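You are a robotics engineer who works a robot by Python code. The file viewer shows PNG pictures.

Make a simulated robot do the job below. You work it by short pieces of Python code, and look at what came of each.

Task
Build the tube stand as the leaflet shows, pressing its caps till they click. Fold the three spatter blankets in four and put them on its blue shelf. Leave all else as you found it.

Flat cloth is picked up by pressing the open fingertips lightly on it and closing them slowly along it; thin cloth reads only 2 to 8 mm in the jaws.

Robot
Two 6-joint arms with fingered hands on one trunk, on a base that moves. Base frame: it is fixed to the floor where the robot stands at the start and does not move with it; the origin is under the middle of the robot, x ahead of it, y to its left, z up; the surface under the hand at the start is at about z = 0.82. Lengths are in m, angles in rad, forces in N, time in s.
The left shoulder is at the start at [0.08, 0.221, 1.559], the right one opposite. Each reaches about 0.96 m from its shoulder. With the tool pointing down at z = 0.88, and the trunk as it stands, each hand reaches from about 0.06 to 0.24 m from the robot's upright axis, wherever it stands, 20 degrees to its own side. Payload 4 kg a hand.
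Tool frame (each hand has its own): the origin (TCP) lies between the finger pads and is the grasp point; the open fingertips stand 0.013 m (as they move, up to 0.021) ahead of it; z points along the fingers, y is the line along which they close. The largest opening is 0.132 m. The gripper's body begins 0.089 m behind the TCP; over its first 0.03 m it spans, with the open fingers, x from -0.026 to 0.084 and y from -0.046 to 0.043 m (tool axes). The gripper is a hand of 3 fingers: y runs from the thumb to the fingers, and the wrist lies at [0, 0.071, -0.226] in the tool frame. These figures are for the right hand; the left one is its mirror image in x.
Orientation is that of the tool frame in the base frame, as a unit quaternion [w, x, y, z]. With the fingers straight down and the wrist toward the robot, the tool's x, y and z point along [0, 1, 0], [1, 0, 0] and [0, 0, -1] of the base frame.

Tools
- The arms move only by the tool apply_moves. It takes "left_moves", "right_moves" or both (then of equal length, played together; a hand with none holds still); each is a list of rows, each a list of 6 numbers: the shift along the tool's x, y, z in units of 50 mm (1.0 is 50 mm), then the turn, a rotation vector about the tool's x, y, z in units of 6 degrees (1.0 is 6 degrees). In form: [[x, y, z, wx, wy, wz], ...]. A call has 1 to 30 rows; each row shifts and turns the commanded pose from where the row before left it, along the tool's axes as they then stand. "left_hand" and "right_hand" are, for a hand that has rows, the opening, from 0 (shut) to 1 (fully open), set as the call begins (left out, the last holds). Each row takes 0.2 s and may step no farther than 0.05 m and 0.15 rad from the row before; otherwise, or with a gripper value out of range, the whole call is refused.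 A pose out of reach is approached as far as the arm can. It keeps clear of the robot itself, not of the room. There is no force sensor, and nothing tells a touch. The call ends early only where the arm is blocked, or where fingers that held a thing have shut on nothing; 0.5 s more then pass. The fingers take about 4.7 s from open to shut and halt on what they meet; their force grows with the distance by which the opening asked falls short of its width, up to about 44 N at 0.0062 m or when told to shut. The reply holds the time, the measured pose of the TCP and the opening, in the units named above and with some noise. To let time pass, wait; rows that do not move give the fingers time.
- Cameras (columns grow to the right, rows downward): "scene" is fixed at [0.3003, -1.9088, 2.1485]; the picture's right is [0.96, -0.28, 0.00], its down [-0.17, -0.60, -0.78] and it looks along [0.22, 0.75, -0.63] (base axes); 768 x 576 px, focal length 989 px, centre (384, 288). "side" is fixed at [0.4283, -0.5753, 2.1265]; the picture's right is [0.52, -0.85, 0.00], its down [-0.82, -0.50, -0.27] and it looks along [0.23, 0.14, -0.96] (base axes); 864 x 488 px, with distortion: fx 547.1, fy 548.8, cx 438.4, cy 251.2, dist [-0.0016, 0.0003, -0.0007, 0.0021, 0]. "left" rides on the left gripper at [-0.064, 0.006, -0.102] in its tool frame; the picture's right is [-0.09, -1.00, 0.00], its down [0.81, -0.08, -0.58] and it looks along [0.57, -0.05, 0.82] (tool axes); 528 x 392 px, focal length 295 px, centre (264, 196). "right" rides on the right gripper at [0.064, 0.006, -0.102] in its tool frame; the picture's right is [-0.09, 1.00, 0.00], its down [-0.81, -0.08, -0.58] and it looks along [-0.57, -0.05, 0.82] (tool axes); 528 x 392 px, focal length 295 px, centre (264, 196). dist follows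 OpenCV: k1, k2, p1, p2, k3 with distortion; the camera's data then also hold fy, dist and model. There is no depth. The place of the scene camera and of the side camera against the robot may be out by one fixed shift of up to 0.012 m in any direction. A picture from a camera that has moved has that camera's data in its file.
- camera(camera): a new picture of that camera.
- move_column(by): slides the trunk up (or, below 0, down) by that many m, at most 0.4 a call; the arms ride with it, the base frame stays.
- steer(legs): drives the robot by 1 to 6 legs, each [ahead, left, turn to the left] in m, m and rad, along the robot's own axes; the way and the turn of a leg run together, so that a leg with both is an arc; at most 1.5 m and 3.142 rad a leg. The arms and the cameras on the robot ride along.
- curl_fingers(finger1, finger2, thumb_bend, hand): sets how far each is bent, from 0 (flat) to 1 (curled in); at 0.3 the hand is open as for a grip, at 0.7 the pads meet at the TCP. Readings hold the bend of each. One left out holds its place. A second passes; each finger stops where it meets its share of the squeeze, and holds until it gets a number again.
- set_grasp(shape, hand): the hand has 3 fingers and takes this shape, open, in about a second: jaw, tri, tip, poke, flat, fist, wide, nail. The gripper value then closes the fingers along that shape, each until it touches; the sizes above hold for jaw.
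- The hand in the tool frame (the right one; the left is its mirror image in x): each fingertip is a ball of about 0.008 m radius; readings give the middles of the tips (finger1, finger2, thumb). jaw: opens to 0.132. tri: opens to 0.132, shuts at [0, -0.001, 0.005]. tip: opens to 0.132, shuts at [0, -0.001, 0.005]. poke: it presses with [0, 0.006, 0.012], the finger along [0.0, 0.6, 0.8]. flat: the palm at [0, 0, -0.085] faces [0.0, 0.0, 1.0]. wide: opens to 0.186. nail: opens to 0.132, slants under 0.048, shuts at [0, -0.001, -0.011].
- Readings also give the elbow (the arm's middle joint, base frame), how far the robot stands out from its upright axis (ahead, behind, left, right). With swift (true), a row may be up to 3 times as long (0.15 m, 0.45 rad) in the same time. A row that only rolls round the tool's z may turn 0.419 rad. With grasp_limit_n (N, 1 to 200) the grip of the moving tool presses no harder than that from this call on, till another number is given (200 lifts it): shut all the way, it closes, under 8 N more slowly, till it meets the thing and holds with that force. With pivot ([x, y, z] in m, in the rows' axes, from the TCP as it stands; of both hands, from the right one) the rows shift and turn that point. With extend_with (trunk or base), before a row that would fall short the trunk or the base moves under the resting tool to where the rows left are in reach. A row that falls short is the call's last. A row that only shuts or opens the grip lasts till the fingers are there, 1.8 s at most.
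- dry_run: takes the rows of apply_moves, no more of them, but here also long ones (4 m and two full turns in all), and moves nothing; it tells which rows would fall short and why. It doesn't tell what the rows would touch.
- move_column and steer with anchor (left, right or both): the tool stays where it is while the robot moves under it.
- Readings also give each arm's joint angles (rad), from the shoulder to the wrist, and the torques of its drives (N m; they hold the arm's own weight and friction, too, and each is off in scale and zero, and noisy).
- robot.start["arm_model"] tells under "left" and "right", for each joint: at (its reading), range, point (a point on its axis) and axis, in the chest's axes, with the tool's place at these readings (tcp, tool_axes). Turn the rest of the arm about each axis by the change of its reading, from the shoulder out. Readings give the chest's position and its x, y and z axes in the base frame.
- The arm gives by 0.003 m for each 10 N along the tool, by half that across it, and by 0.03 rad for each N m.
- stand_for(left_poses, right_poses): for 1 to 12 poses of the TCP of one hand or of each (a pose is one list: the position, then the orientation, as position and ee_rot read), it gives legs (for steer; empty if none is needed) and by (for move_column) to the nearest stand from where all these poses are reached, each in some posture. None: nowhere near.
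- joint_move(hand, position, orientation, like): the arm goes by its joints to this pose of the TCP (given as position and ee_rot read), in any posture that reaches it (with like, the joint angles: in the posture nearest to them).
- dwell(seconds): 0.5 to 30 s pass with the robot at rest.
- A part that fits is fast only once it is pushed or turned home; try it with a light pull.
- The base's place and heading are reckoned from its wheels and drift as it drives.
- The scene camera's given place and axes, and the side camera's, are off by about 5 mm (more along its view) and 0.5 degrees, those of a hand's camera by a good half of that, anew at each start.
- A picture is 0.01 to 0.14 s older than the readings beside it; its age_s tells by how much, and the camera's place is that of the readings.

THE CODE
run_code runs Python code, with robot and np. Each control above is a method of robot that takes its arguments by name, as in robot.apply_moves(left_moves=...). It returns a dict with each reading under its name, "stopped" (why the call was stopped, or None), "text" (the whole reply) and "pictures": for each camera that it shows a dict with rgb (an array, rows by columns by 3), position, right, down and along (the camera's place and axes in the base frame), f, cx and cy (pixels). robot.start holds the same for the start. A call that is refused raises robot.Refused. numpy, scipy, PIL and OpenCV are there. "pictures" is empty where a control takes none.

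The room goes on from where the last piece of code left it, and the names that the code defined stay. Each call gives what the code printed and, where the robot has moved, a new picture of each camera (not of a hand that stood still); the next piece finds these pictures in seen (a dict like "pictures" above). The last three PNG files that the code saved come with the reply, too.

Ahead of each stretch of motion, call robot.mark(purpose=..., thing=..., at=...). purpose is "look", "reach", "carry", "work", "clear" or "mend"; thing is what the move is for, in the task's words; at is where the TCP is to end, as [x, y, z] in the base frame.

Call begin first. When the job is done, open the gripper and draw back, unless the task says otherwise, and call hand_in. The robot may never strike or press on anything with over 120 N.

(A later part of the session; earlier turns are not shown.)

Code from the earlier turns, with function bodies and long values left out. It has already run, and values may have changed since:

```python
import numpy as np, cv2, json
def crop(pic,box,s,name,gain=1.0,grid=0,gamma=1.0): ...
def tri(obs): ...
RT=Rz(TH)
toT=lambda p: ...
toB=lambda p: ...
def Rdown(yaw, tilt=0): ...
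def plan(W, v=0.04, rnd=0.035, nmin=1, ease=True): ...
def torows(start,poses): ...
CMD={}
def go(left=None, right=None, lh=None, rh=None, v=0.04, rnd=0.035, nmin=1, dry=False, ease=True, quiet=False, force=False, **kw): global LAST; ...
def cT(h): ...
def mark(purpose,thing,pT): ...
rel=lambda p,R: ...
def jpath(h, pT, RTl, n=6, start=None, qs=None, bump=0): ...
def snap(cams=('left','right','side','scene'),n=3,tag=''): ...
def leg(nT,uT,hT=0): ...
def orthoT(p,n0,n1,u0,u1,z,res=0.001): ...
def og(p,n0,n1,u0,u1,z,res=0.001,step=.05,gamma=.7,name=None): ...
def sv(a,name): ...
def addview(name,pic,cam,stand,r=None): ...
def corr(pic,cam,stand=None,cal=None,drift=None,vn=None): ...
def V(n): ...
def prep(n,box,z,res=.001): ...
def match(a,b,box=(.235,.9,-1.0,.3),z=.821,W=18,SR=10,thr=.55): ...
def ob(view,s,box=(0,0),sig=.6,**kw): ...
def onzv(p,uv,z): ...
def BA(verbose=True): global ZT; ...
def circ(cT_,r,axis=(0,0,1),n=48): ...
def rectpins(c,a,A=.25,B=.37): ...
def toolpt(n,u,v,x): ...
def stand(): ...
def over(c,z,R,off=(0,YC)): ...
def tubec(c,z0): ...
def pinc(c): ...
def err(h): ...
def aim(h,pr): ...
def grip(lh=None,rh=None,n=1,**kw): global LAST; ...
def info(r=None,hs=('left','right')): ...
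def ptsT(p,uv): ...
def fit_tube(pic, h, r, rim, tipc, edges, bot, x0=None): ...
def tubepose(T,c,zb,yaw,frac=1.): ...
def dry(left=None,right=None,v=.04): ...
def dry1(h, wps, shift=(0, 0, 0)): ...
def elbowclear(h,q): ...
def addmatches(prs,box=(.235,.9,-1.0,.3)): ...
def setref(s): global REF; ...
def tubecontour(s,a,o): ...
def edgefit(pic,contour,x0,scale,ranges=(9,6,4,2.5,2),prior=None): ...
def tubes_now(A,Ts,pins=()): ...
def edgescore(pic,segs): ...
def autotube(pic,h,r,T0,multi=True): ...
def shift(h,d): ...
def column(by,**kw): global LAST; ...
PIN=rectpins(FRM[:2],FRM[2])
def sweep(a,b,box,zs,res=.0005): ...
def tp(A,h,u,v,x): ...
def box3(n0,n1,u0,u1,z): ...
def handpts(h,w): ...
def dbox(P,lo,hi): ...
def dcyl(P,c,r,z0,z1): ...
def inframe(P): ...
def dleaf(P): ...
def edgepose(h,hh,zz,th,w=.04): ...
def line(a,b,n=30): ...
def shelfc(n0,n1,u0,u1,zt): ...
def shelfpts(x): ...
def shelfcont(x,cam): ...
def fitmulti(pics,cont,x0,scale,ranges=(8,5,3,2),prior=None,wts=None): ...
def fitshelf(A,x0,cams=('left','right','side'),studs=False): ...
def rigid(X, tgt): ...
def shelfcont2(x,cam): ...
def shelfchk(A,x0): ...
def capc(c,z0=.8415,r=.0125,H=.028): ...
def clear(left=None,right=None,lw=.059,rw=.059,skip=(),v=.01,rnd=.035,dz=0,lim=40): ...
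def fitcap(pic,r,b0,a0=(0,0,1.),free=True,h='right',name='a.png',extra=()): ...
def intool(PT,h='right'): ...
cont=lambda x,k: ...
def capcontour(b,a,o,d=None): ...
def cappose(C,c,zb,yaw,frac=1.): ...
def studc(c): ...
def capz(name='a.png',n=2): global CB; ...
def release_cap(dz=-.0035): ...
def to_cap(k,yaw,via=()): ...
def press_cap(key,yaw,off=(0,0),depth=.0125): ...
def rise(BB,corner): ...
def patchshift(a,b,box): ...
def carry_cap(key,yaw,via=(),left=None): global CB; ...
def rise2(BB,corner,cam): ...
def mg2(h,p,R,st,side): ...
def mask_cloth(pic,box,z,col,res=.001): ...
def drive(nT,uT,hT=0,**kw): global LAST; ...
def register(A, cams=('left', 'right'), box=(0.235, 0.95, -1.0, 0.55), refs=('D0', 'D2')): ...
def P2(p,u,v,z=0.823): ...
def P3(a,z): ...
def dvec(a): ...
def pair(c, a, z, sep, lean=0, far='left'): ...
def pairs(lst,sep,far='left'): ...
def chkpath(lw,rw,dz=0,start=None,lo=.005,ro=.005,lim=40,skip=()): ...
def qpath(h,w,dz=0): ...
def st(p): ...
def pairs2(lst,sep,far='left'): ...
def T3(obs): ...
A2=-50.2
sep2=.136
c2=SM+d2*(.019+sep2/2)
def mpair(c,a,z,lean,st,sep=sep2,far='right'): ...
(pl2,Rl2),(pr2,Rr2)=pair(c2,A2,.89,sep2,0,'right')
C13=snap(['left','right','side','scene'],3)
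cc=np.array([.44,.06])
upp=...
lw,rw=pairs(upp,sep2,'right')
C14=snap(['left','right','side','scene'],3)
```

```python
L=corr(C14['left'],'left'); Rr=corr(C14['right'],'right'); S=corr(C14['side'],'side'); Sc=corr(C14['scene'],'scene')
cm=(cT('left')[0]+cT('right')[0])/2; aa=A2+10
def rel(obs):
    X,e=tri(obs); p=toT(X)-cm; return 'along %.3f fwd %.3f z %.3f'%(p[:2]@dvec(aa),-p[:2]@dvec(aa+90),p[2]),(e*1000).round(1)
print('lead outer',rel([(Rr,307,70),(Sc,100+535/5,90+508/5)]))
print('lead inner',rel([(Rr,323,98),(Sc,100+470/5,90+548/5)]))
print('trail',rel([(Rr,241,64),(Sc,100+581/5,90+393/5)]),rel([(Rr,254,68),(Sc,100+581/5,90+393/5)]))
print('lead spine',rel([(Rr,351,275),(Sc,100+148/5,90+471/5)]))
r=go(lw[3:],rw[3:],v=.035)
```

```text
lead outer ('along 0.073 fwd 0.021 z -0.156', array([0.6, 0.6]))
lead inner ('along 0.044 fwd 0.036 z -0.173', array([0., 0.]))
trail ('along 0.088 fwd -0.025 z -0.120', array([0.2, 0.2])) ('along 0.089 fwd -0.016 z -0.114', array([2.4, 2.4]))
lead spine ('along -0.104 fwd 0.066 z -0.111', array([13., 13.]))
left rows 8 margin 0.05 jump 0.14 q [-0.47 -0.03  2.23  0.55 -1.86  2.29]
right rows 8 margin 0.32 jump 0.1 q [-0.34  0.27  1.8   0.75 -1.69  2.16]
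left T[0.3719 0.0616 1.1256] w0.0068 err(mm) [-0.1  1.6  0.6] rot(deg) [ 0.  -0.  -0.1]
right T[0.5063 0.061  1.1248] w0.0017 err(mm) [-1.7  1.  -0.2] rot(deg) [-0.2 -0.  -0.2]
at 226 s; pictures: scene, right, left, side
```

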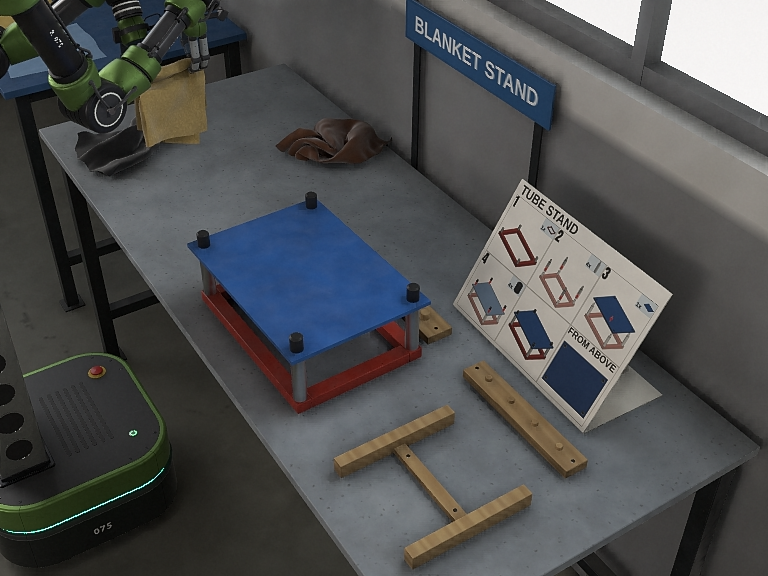

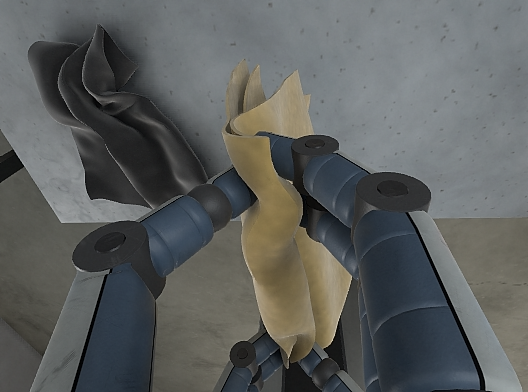

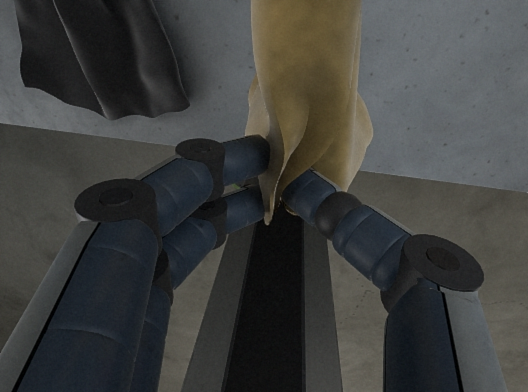

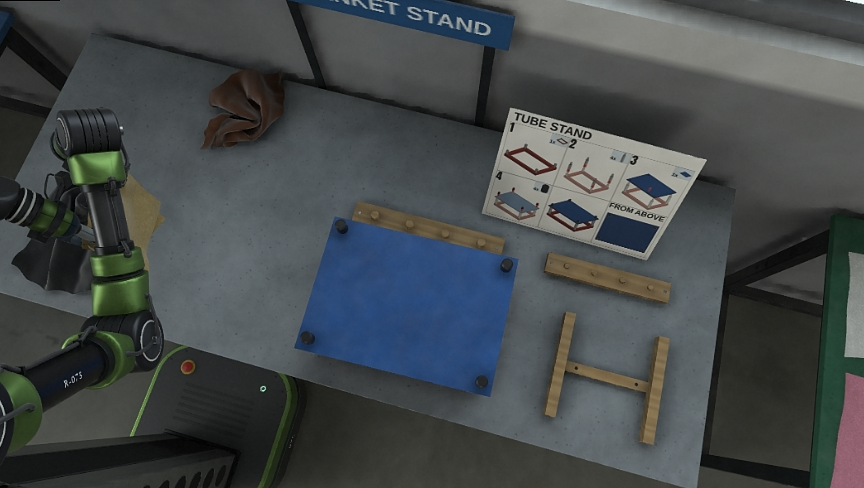

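```python
r=column(.024)
drive(0.003,-0.53,0)
C15=snap(['left','right','side','scene'],3)
print(register(C15))
crop(C15['scene'],(230,100,430,320),4,'b.png')
```

```text
left T[0.3719 0.0615 1.1497] w0.0068 err(mm) [-0.1  1.5  0.4] rot(deg) [ 0.1 -0.1 -0.1]
right T[0.506  0.0615 1.1489] w0.0017 err(mm) [-2.   1.5 -0.4] rot(deg) [-0.1 -0.  -0.2]
chest 1.5862
left T[ 0.3719 -0.4928  1.1498] w0.0068 err(mm) [0. 0. 0.] rot(deg) [0. 0. 0.]
right T[ 0.5061 -0.4926  1.1485] w0.0017 err(mm) [0. 0. 0.] rot(deg) [0. 0. 0.]
[ 0.0012 -0.5224  0.0025  1.5859]
few 0
None
at 232 s; pictures: scene, right, left, side, b.png
```

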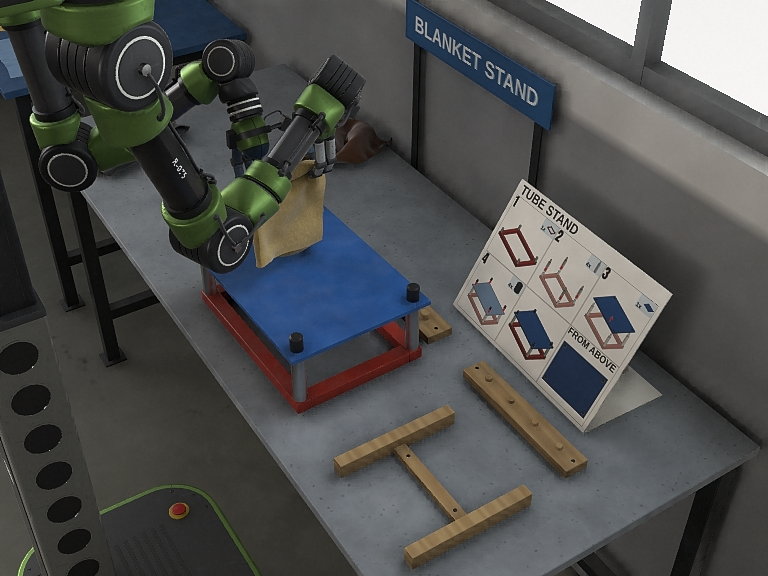

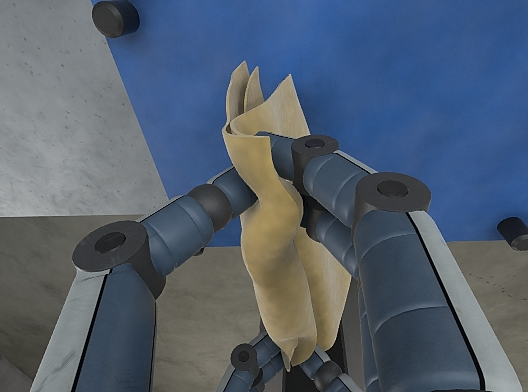

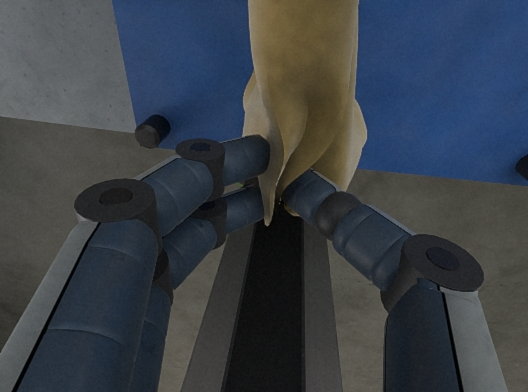

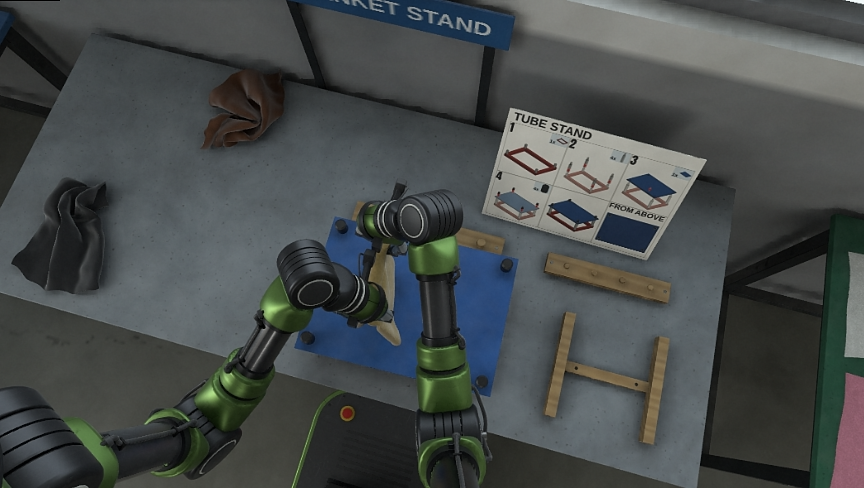

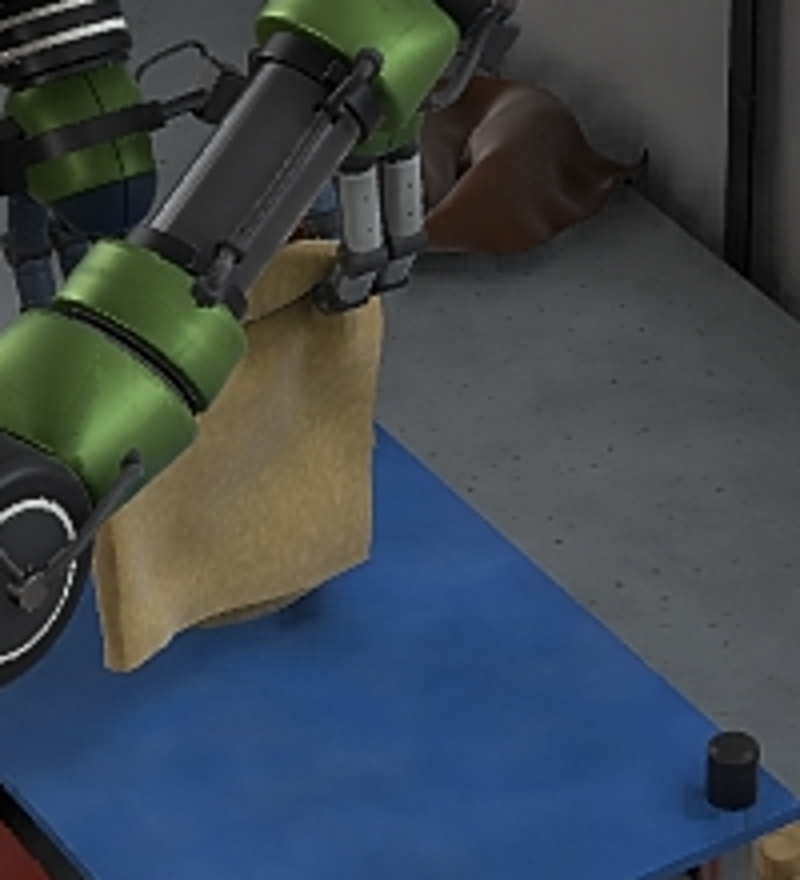

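```python
L=corr(C15['left'],'left'); Rr=corr(C15['right'],'right'); S=corr(C15['side'],'side'); Sc=corr(C15['scene'],'scene')
print('FL cap',P2(Rr,108,20,.9985),'NL cap',P2(L,147,136,.9985),PIN)
cm=(cT('left')[0]+cT('right')[0])/2; aa=0
print('lead spine',rel([(S,397,343),(Sc,259.5,267)]))
print('lead outer',rel([(Rr,290,74),(Sc,230+369/4,100+557/4)]))
dn=[((.44,-.53),0,1.122,-10),((.44,-.595),0,1.092,-18),((.44,-.65),0,1.045,-26),((.44,-.688),0,1.008,-32),((.44,-.708),0,.997,-34)]
lw,rw=pairs(dn,sep2,'right'); clear(lw,rw,.03,.03); qpath('left',lw); qpath('right',rw)
```

```text
FL cap [ 0.5608 -0.3653  0.9985] NL cap [ 0.3126 -0.3736  0.9985] {'FL': array([ 0.5614, -0.3707]), 'FR': array([ 0.5703, -0.7406]), 'NL': array([ 0.3115, -0.3768]), 'NR': array([ 0.3204, -0.7466])}
lead spine ('along -0.093 fwd 0.069 z -0.128', array([0.9, 0.9]))
lead outer ('along 0.070 fwd 0.011 z -0.163', array([2.1, 2.1]))
left margin 0.15 jump 0.08 elbow 0.205 {'tubes': (33.7, 0.93, 4.0), 'shelf': (5.0, 0.96, 0.0), 'capped': (28.4, 0.89, 4.0)}
right margin 0.16 jump 0.05 elbow 0.264 {'tubes': (32.0, 0.93, 20.0), 'shelf': (4.2, 0.96, 9.0), 'capped': (27.4, 0.89, 20.0)}
hand-hand -32
   left [ 0.372 -0.53   1.122] [-0.6   0.01  2.11  0.44 -1.78  2.33] m 0.22 ec 0.21
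   left [ 0.372 -0.595  1.092] [-0.8   0.14  1.86  0.27 -1.72  2.44] m 0.29 ec 0.22
   left [ 0.372 -0.65   1.045] [-0.92  0.28  1.52  0.15 -1.61  2.51] m 0.40 ec 0.23
   left [ 0.372 -0.688  1.008] [-1.    0.43  1.18  0.08 -1.49  2.56] m 0.44 ec 0.25
   left [ 0.372 -0.708  0.997] [-1.02  0.51  1.01  0.06 -1.43  2.58] m 0.42 ec 0.26
   right [ 0.508 -0.53   1.122] [-0.24  0.2   1.79  0.85 -1.67  2.04] m 0.34 ec 0.27
   right [ 0.508 -0.595  1.092] [-0.02  0.14  1.73  1.03 -1.71  1.84] m 0.30 ec 0.26
   right [ 0.508 -0.65   1.045] [ 0.17  0.13  1.53  1.16 -1.76  1.6 ] m 0.25 ec 0.27
   right [ 0.508 -0.688  1.008] [ 0.29  0.18  1.31  1.23 -1.82  1.41] m 0.19 ec 0.29
   right [ 0.508 -0.708  0.997] [ 0.34  0.22  1.21  1.24 -1.85  1.34] m 0.16 ec 0.31
at 232 s; pictures: none, as the robot has not moved
```

```python
dn=[((.44,-.525),0,1.122,-8,1.122,-10),((.44,-.59),0,1.092,-11,1.092,-16),((.44,-.645),0,1.045,-14,1.045,-22),((.44,-.684),0,1.006,-16,1.008,-26),((.44,-.704),0,.991,-17,.993,-28)]
lw,rw=pairs2(dn,sep2,'right'); clear(lw,rw,.03,.03)
W={h:[CMD[h]]+[(toB(p),RT@R) for p,R in w] for h,w in(('left',lw),('right',rw))}; PL=plan(W,.03)
tx=robot.dry_run(**{h+'_moves':torows(CMD[h],PL[h])[:30] for h in W})['text']; print(tx[:300])
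if 'every row is in reach' in tx:
    mark('carry','yellow spatter blanket',lw[-1][0])
    r=go(lw[:2],rw[:2],v=.022)
    C16=snap(['left','right','side','scene'],2); crop(C16['scene'],(230,120,430,340),4,'b.png')
```

```text
left margin 0.15 jump 0.05 elbow 0.204 {'tubes': (34.5, 0.96, 2.0), 'shelf': (4.7, 0.96, 0.0), 'capped': (29.1, 0.96, 4.0)}
right margin 0.2 jump 0.04 elbow 0.264 {'tubes': (31.9, 0.93, 20.0), 'shelf': (2.0, 0.96, 9.0), 'capped': (27.3, 0.93, 20.0)}
hand-hand 4
every row is in reach
left fingertips at the last pose, as now bent (base frame): [[0.564, -0.564, 0.988], [0.542, -0.571, 0.987], [0.558, -0.586, 0.984]]
right fingertips at the last pose, as now bent (base frame): [[0.697, -0.533, 0.987], [0.675, -0.543, 0.986], [0.684, -0.53, 0.994]]
left rows 7 margin 0.16 jump 0.06 q [-0.74  0.08  1.93  0.37 -1.65  2.4 ]
right rows 7 margin 0.31 jump 0.06 q [-0.05  0.14  1.74  0.99 -1.7   1.86]
left T[ 0.3725 -0.5924  1.0927] w0.0069 err(mm) [ 0.5 -2.4  0.7] rot(deg) [-0.2 -0.2  0.1]
right T[ 0.5065 -0.5919  1.0913] w0.0018 err(mm) [-1.5 -1.9 -0.7] rot(deg) [ 0.   0.  -0.1]
at 234 s; pictures: scene, right, left, side, b.png
```

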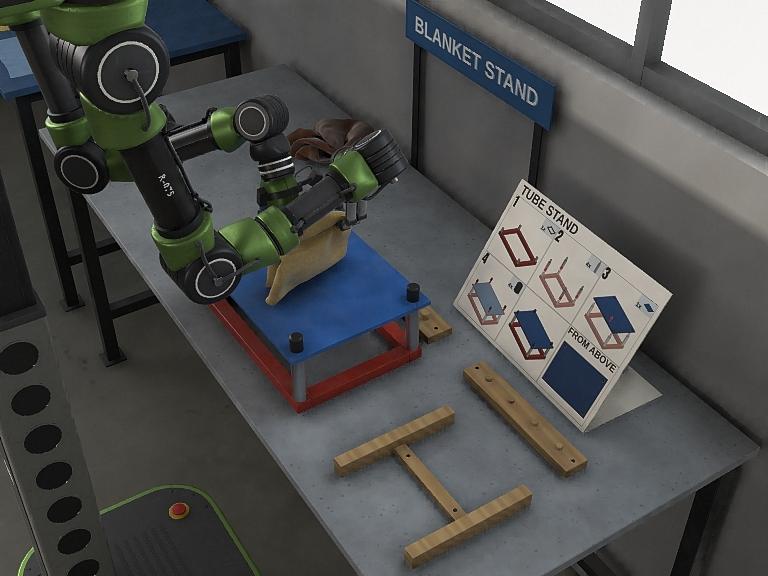

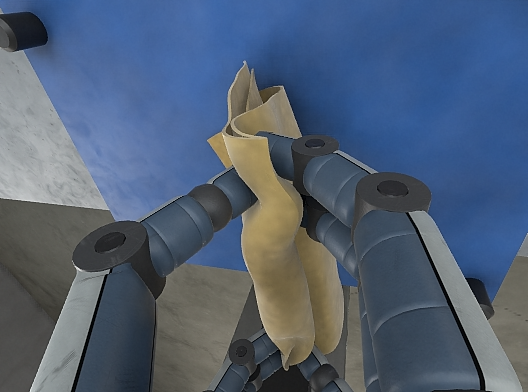

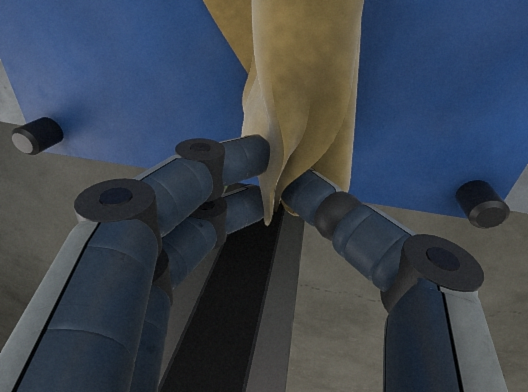

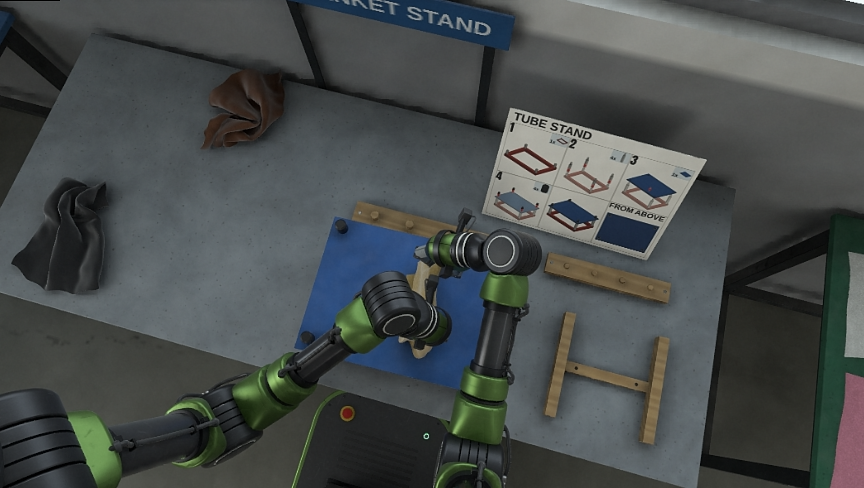

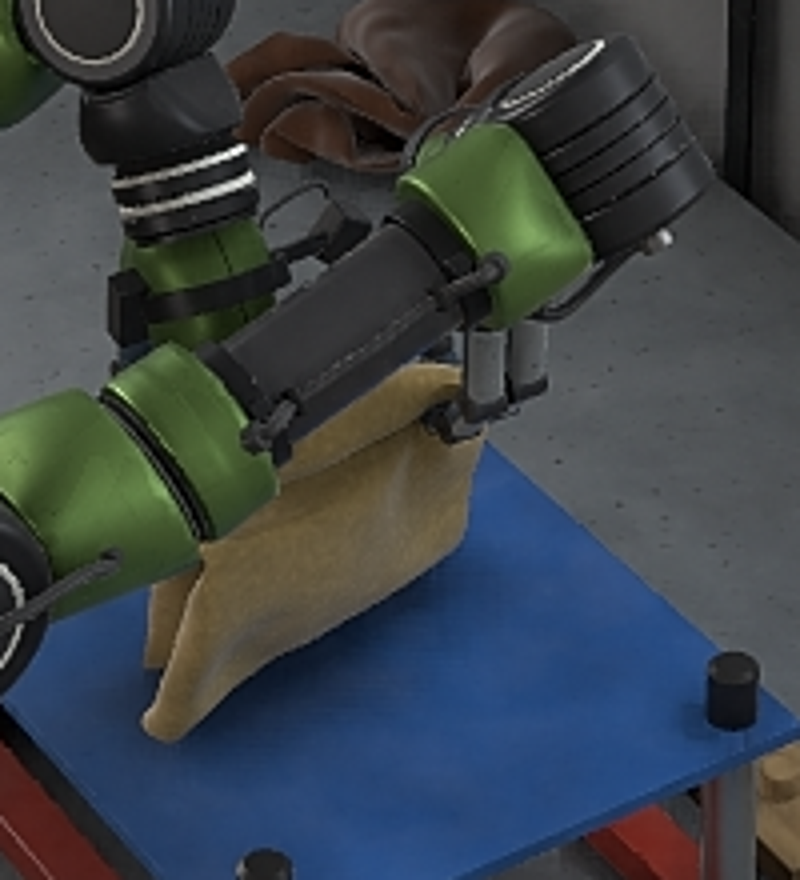

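```python
L=corr(C16['left'],'left'); Rr=corr(C16['right'],'right'); S=corr(C16['side'],'side'); Sc=corr(C16['scene'],'scene')
cm=(cT('left')[0]+cT('right')[0])/2
print('lead spine',rel([(S,419,357),(Sc,270,305)]))
print('trail spine',rel([(S,399,341),(Sc,230+148/4,120+667/4)]))
print('lead inner',P2(Rr,207,142,.97)-cm,'trail',P2(Rr,245,62,.972)-cm)
crop(C16['side'],(370,230,470,380),6,'a.png'); crop(C16['right'],(180,40,380,380),3,'c.png')
```

```text
lead spine ('along -0.103 fwd 0.020 z -0.126', array([0.9, 0.9]))
trail spine ('along -0.083 fwd -0.030 z -0.125', array([0.3, 0.3]))
lead inner [ 0.0227  0.0882 -0.122 ] trail [ 0.088  0.042 -0.12 ]
at 234 s; pictures: a.png, c.png
```

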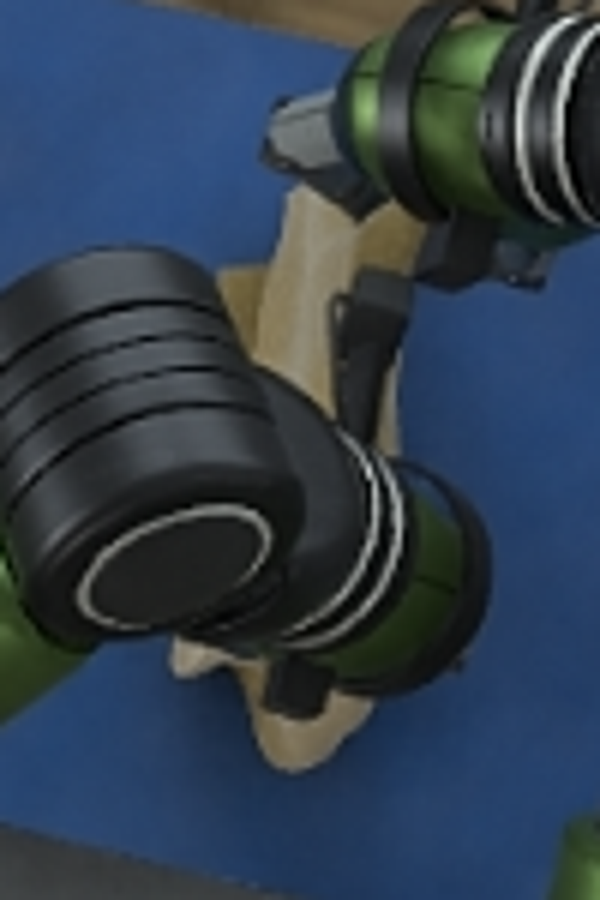

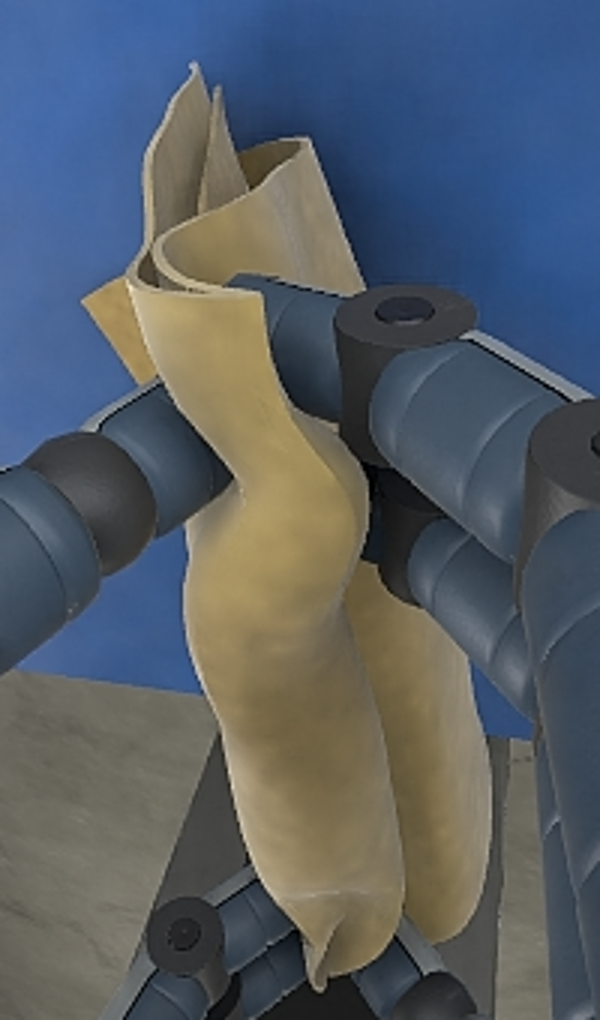

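```python
print(rel([(S,406.7,275),(Rr,207,142)]))
dn=[((.441,-.625),0,1.088,-13,1.082,-19),((.442,-.668),0,1.055,-15,1.05,-23),((.443,-.696),0,1.012,-16,1.012,-26),((.443,-.708),0,.992,-17,.994,-28)]
lw,rw=pairs2(dn,sep2,'right'); clear(lw,rw,.03,.03)
r=go(lw,rw,v=.02)
C17=snap(['left','right','side','scene'],2); crop(C17['scene'],(230,160,430,380),4,'b.png'); crop(C17['side'],(370,220,530,400),5,'a.png')
```

```text
('along 0.048 fwd -0.051 z -0.066', array([5.4, 5.4]))
left margin 0.36 jump 0.05 elbow 0.212 {'tubes': (37.2, 0.94, 2.0), 'shelf': (5.7, 0.94, 0.0), 'capped': (32.7, 0.94, 2.0)}
right margin 0.2 jump 0.04 elbow 0.265 {'tubes': (29.3, 0.89, 20.0), 'shelf': (3.0, 0.94, 9.0), 'capped': (24.6, 0.89, 20.0)}
hand-hand 7
left rows 10 margin 0.36 jump 0.08 q [-0.94  0.32  1.32  0.24 -1.32  2.49]
right rows 10 margin 0.2 jump 0.07 q [ 0.3   0.2   1.29  1.15 -1.81  1.38]
left T[ 0.3754 -0.712   0.9943] w0.0072 err(mm) [ 0.4 -4.   2.3] rot(deg) [-0.4  0.   0.1]
right T[ 0.5091 -0.7104  0.9936] w0.0018 err(mm) [-1.9 -2.4 -0.4] rot(deg) [ 0.  -0.1 -0.1]
at 237 s; pictures: scene, right, left, side, b.png, a.png
```

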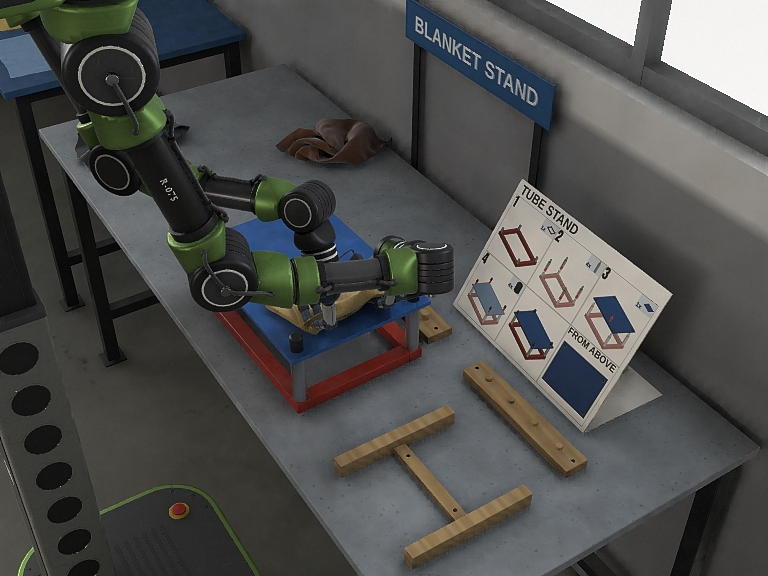

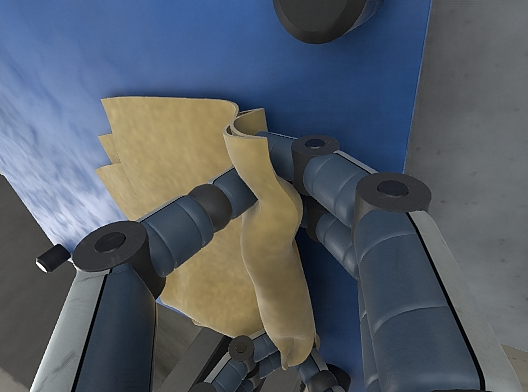

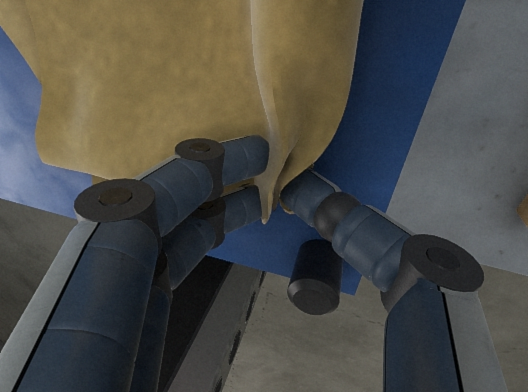

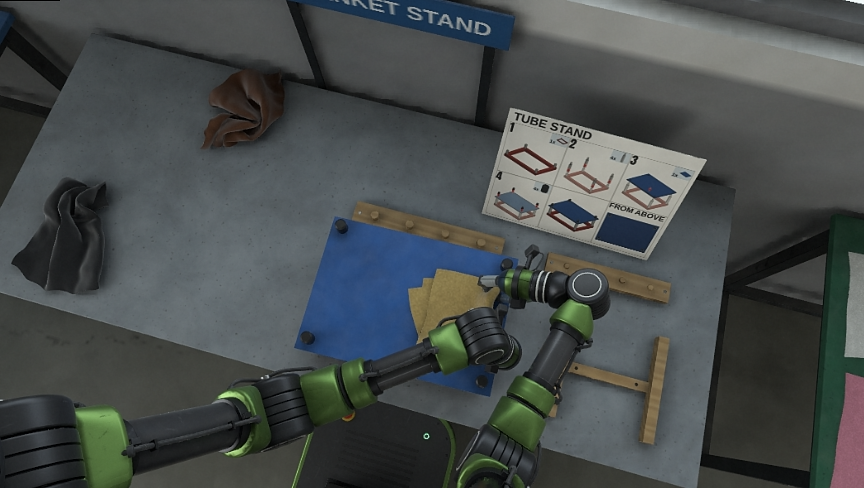

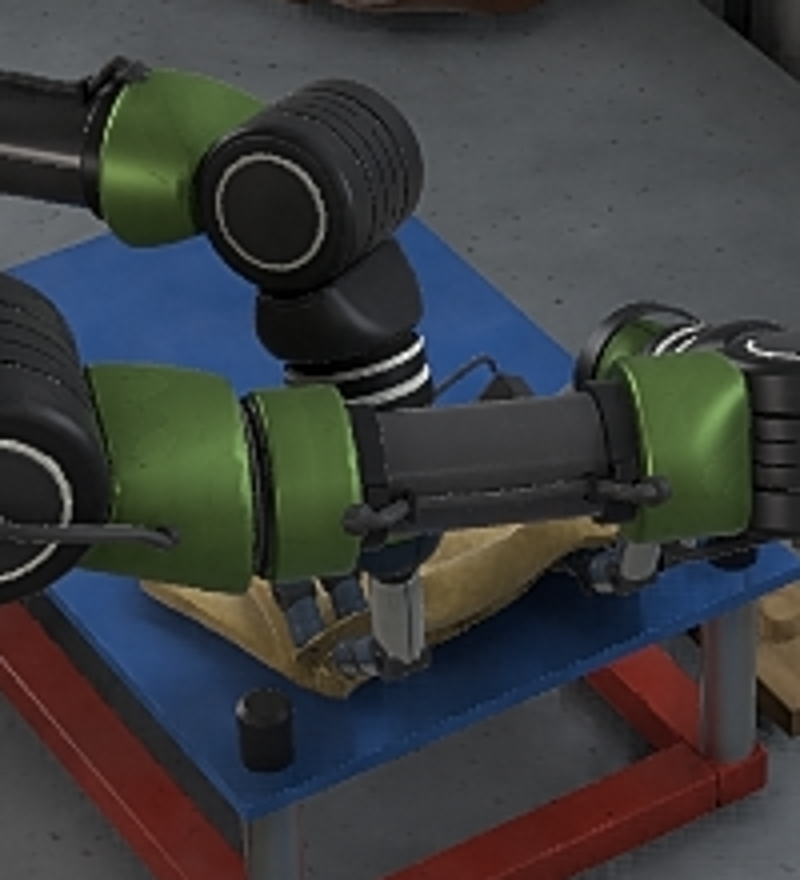

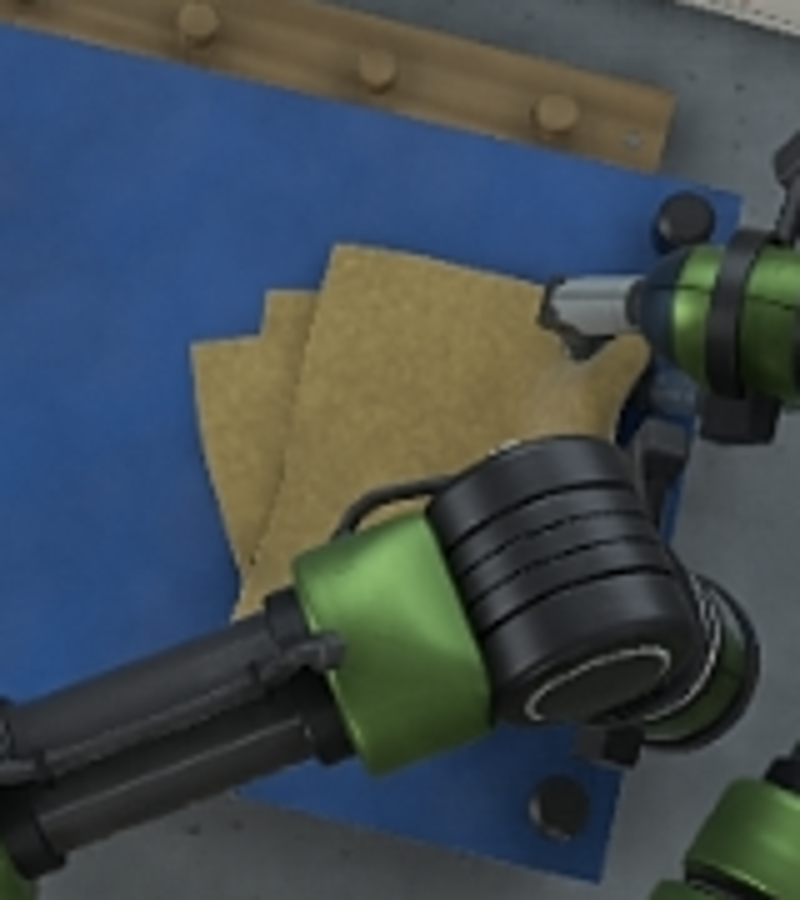

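```python
S=corr(C17['side'],'side')
for nm,px in [('top',(335,245)),('outer',(267,292)),('inner',(192,345)),('top spine',(235,618))]: print(nm,P2(S,370+px[0]/5,220+px[1]/5,.972))
up=[((.443,-.686),2,1.028,-16,1.033,-25),((.443,-.646),6,1.068,-14,1.082,-21),((.443,-.612),9,1.096,-12,1.115,-17)]
lw,rw=pairs2(up,.135,'right'); clear(lw,rw,.005,.005)
mark('mend','yellow spatter blanket',lw[-1][0])
r=go(lw,rw,v=.022)
C18=snap(['left','right','side','scene'],2); crop(C18['scene'],(230,120,430,340),4,'b.png'); crop(C18['side'],(370,220,530,400),5,'a.png'); crop(C18['right'],(140,30,380,380),3,'c.png')
```

```text
top [ 0.5267 -0.5972  0.972 ]
outer [ 0.4989 -0.5742  0.972 ]
inner [ 0.468  -0.5493  0.972 ]
top spine [ 0.3609 -0.5984  0.972 ]
left margin 0.41 jump 0.04 elbow 0.218 {'tubes': (39.0, 0.0, 4.0), 'shelf': (12.8, 0.0, 0.0), 'capped': (33.1, 0.0, 4.0)}
right margin 0.14 jump 0.04 elbow 0.283 {'tubes': (29.7, 0.0, 20.0), 'shelf': (12.7, 0.0, 9.0), 'capped': (24.6, 0.0, 20.0)}
hand-hand 9
left rows 9 margin 0.41 jump 0.08 q [-0.79  0.14  1.87  0.28 -1.6   2.58]
right rows 9 margin 0.14 jump 0.07 q [-0.03  0.21  1.71  1.05 -1.86  1.81]
left T[ 0.377  -0.6255  1.0969] w0.0072 err(mm) [ 0.7 -2.9  0.9] rot(deg) [-0.1 -0.2  0.1]
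right T[ 0.5078 -0.6047  1.1129] w0.0018 err(mm) [-1.9 -3.3 -2.1] rot(deg) [ 0.3  0.1 -0.3]
at 239 s; pictures: scene, right, left, side, b.png, a.png, c.png
```

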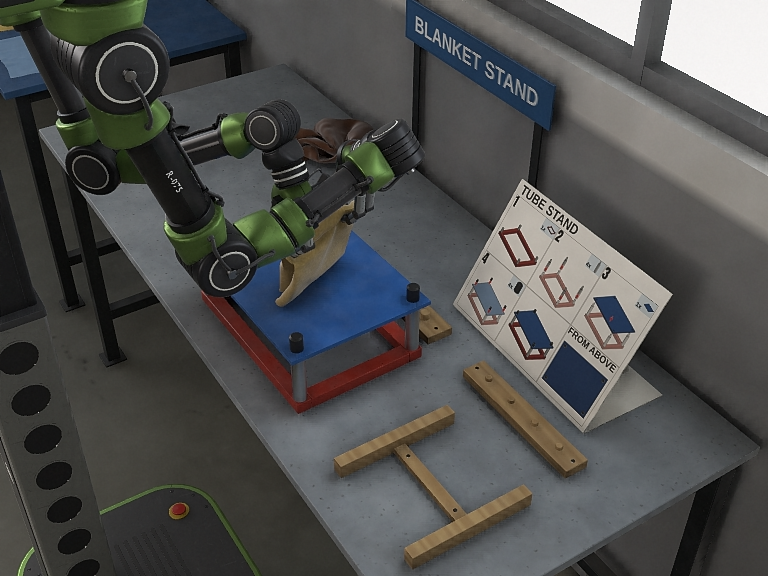

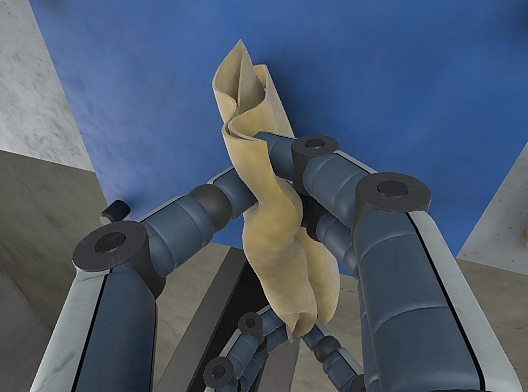

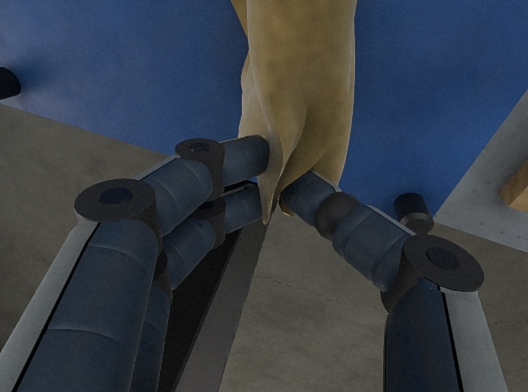

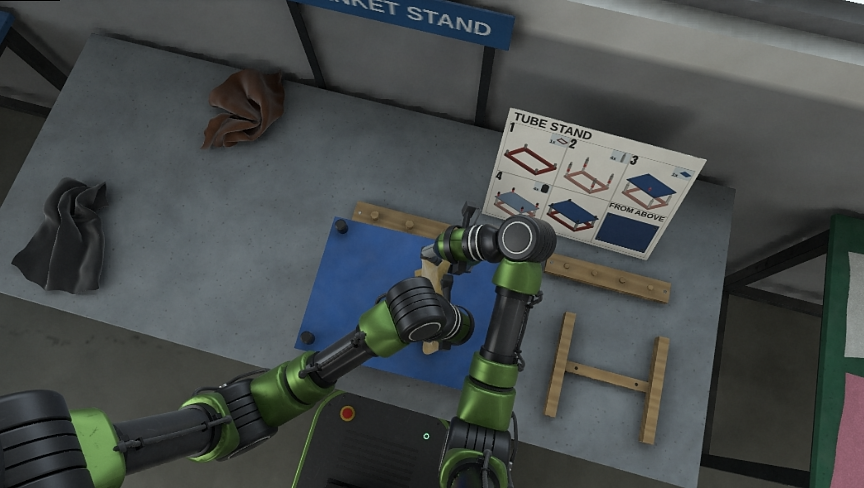

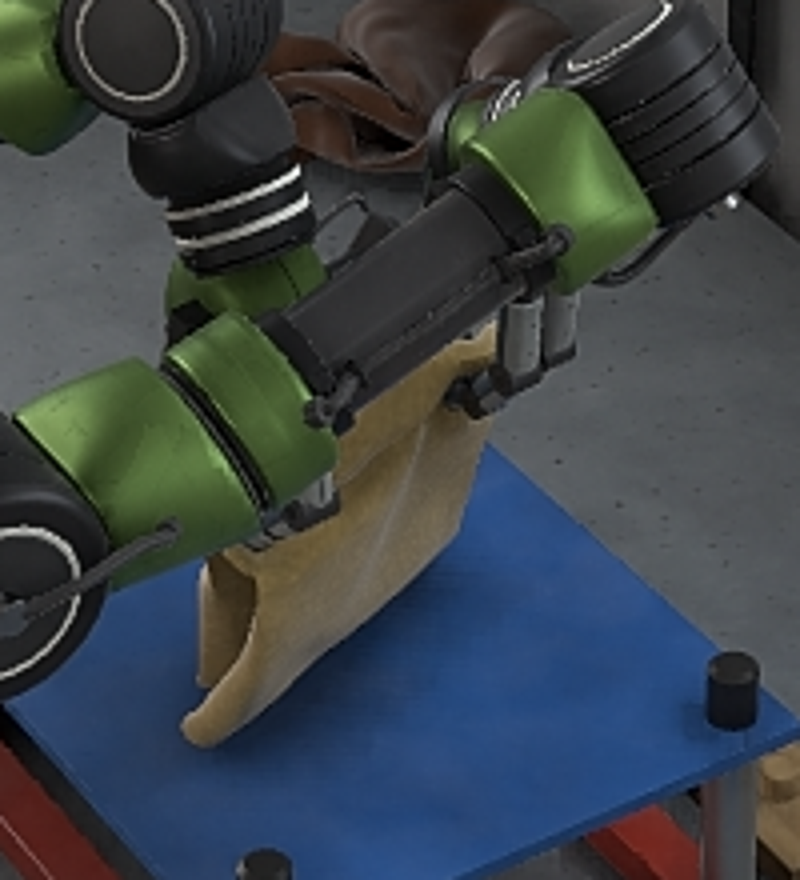

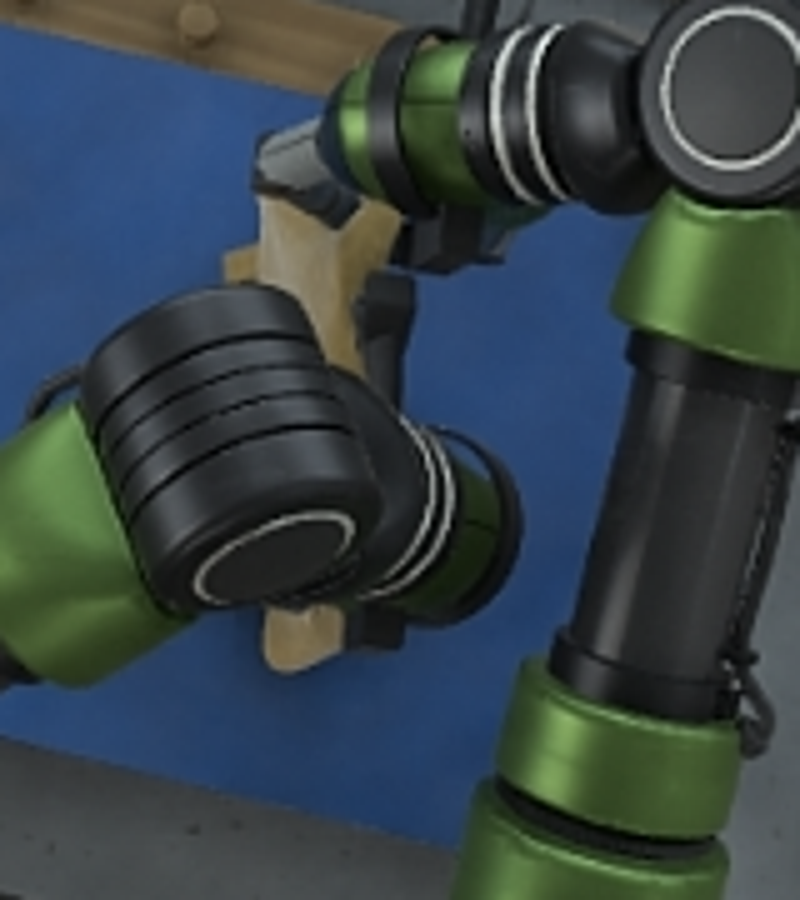

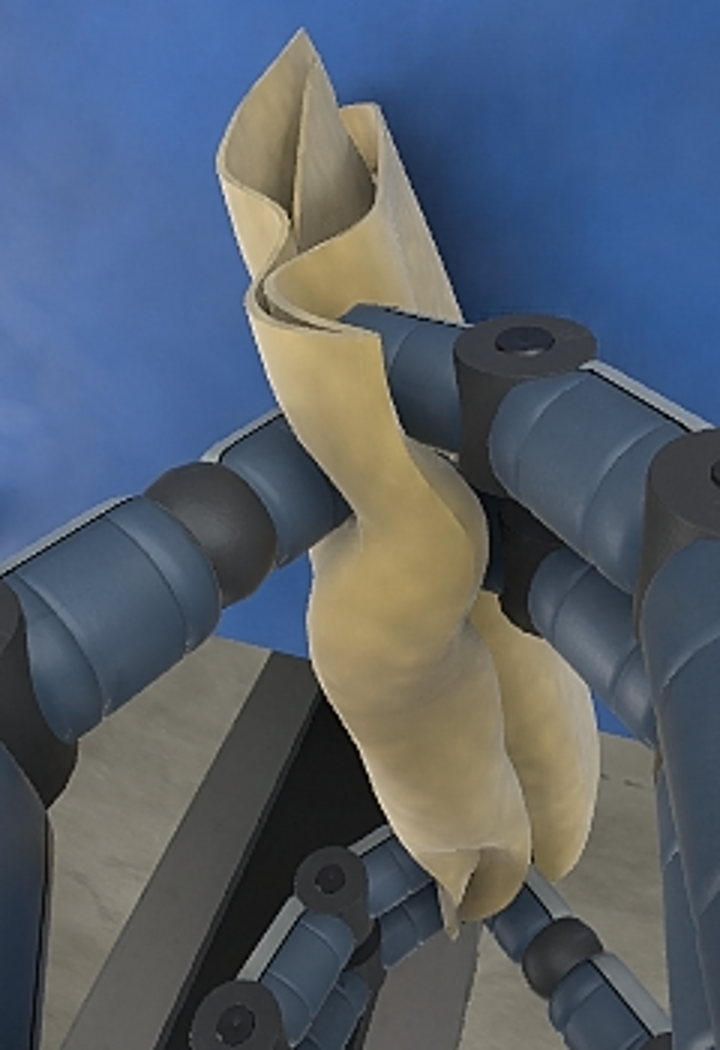

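```python
L=corr(C18['left'],'left'); Rr=corr(C18['right'],'right'); S=corr(C18['side'],'side'); Sc=corr(C18['scene'],'scene')
print('lead spine',T3([(S,427,354.4),(Sc,280,306)]))
print('trail spine',P2(Sc,280.7,291.7,.972))
print('inner lead',P2(S,415,270.6,.972))
for z in(.99,1.0): print('trail free',z,P2(Rr,241,40,z))
print('outer lead belly',P2(Rr,265,65,.975),P2(Rr,253,65,.97))
```

```text
lead spine (array([ 0.3477, -0.6254,  0.969 ]), array([2.8, 2.8]))
trail spine [ 0.3698 -0.5929  0.972 ]
inner lead [ 0.5108 -0.552   0.972 ]
trail free 0.99 [ 0.5345 -0.5499  0.99  ]
trail free 1.0 [ 0.5364 -0.5536  1.    ]
outer lead belly [ 0.5161 -0.5641  0.975 ] [ 0.5136 -0.5527  0.97  ]
at 239 s; pictures: none, as the robot has not moved
```

```python
def LR(pl,pr,ll,lr,far='right'):
    pl=np.array(pl,float); pr=np.array(pr,float); dd=(pr-pl) if far=='right' else (pl-pr); a=np.degrees(np.arctan2(dd[1],dd[0]))
    return (pl,Rdown(90+a,-ll)),(pr,Rdown(-90+a,lr))
W=[LR((.374,-.636,1.094),(.508,-.628,1.11),-13,-19),LR((.378,-.675,1.062),(.511,-.652,1.068),-15,-23),LR((.384,-.705,1.02),(.516,-.677,1.022),-16,-26),LR((.386,-.716,.993),(.518,-.688,.995),-17,-28)]
lw=[w[0] for w in W]; rw=[w[1] for w in W]
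print([round(np.linalg.norm(a[0]-b[0]),4) for a,b in W]); clear(lw,rw,.03,.03)
mark('carry','yellow spatter blanket',lw[-1][0])
r=go(lw,rw,v=.02)
C19=snap(['left','right','side','scene'],2); crop(C19['scene'],(230,160,430,380),4,'b.png'); crop(C19['side'],(370,220,530,400),5,'a.png')
```

```text
[np.float64(0.1352), np.float64(0.1351), np.float64(0.135), np.float64(0.135)]
left margin 0.31 jump 0.05 elbow 0.218 {'shelf': (6.7, 0.94, 0.0)}
right margin 0.08 jump 0.05 elbow 0.281 {'tubes': (14.1, 0.94, 22.0), 'shelf': (4.0, 0.94, 9.0), 'capped': (7.9, 0.94, 22.0)}
hand-hand -10
left rows 10 margin 0.31 jump 0.09 q [-0.93  0.36  1.26  0.17 -1.26  2.69]
right rows 10 margin 0.08 jump 0.1 q [ 0.23  0.3   1.15  1.11 -1.92  1.28]
left T[ 0.3825 -0.6985  1.0335] w0.0072 err(mm) [-3.5 17.5 40.5] rot(deg) [-1.1 -0.1 -0.7]
right T[ 0.5137 -0.674   1.0326] w0.0018 err(mm) [-4.3 14.  37.6] rot(deg) [-2.5 -0.6 -0.8]
at 241 s; pictures: scene, right, left, side, b.png, a.png
```

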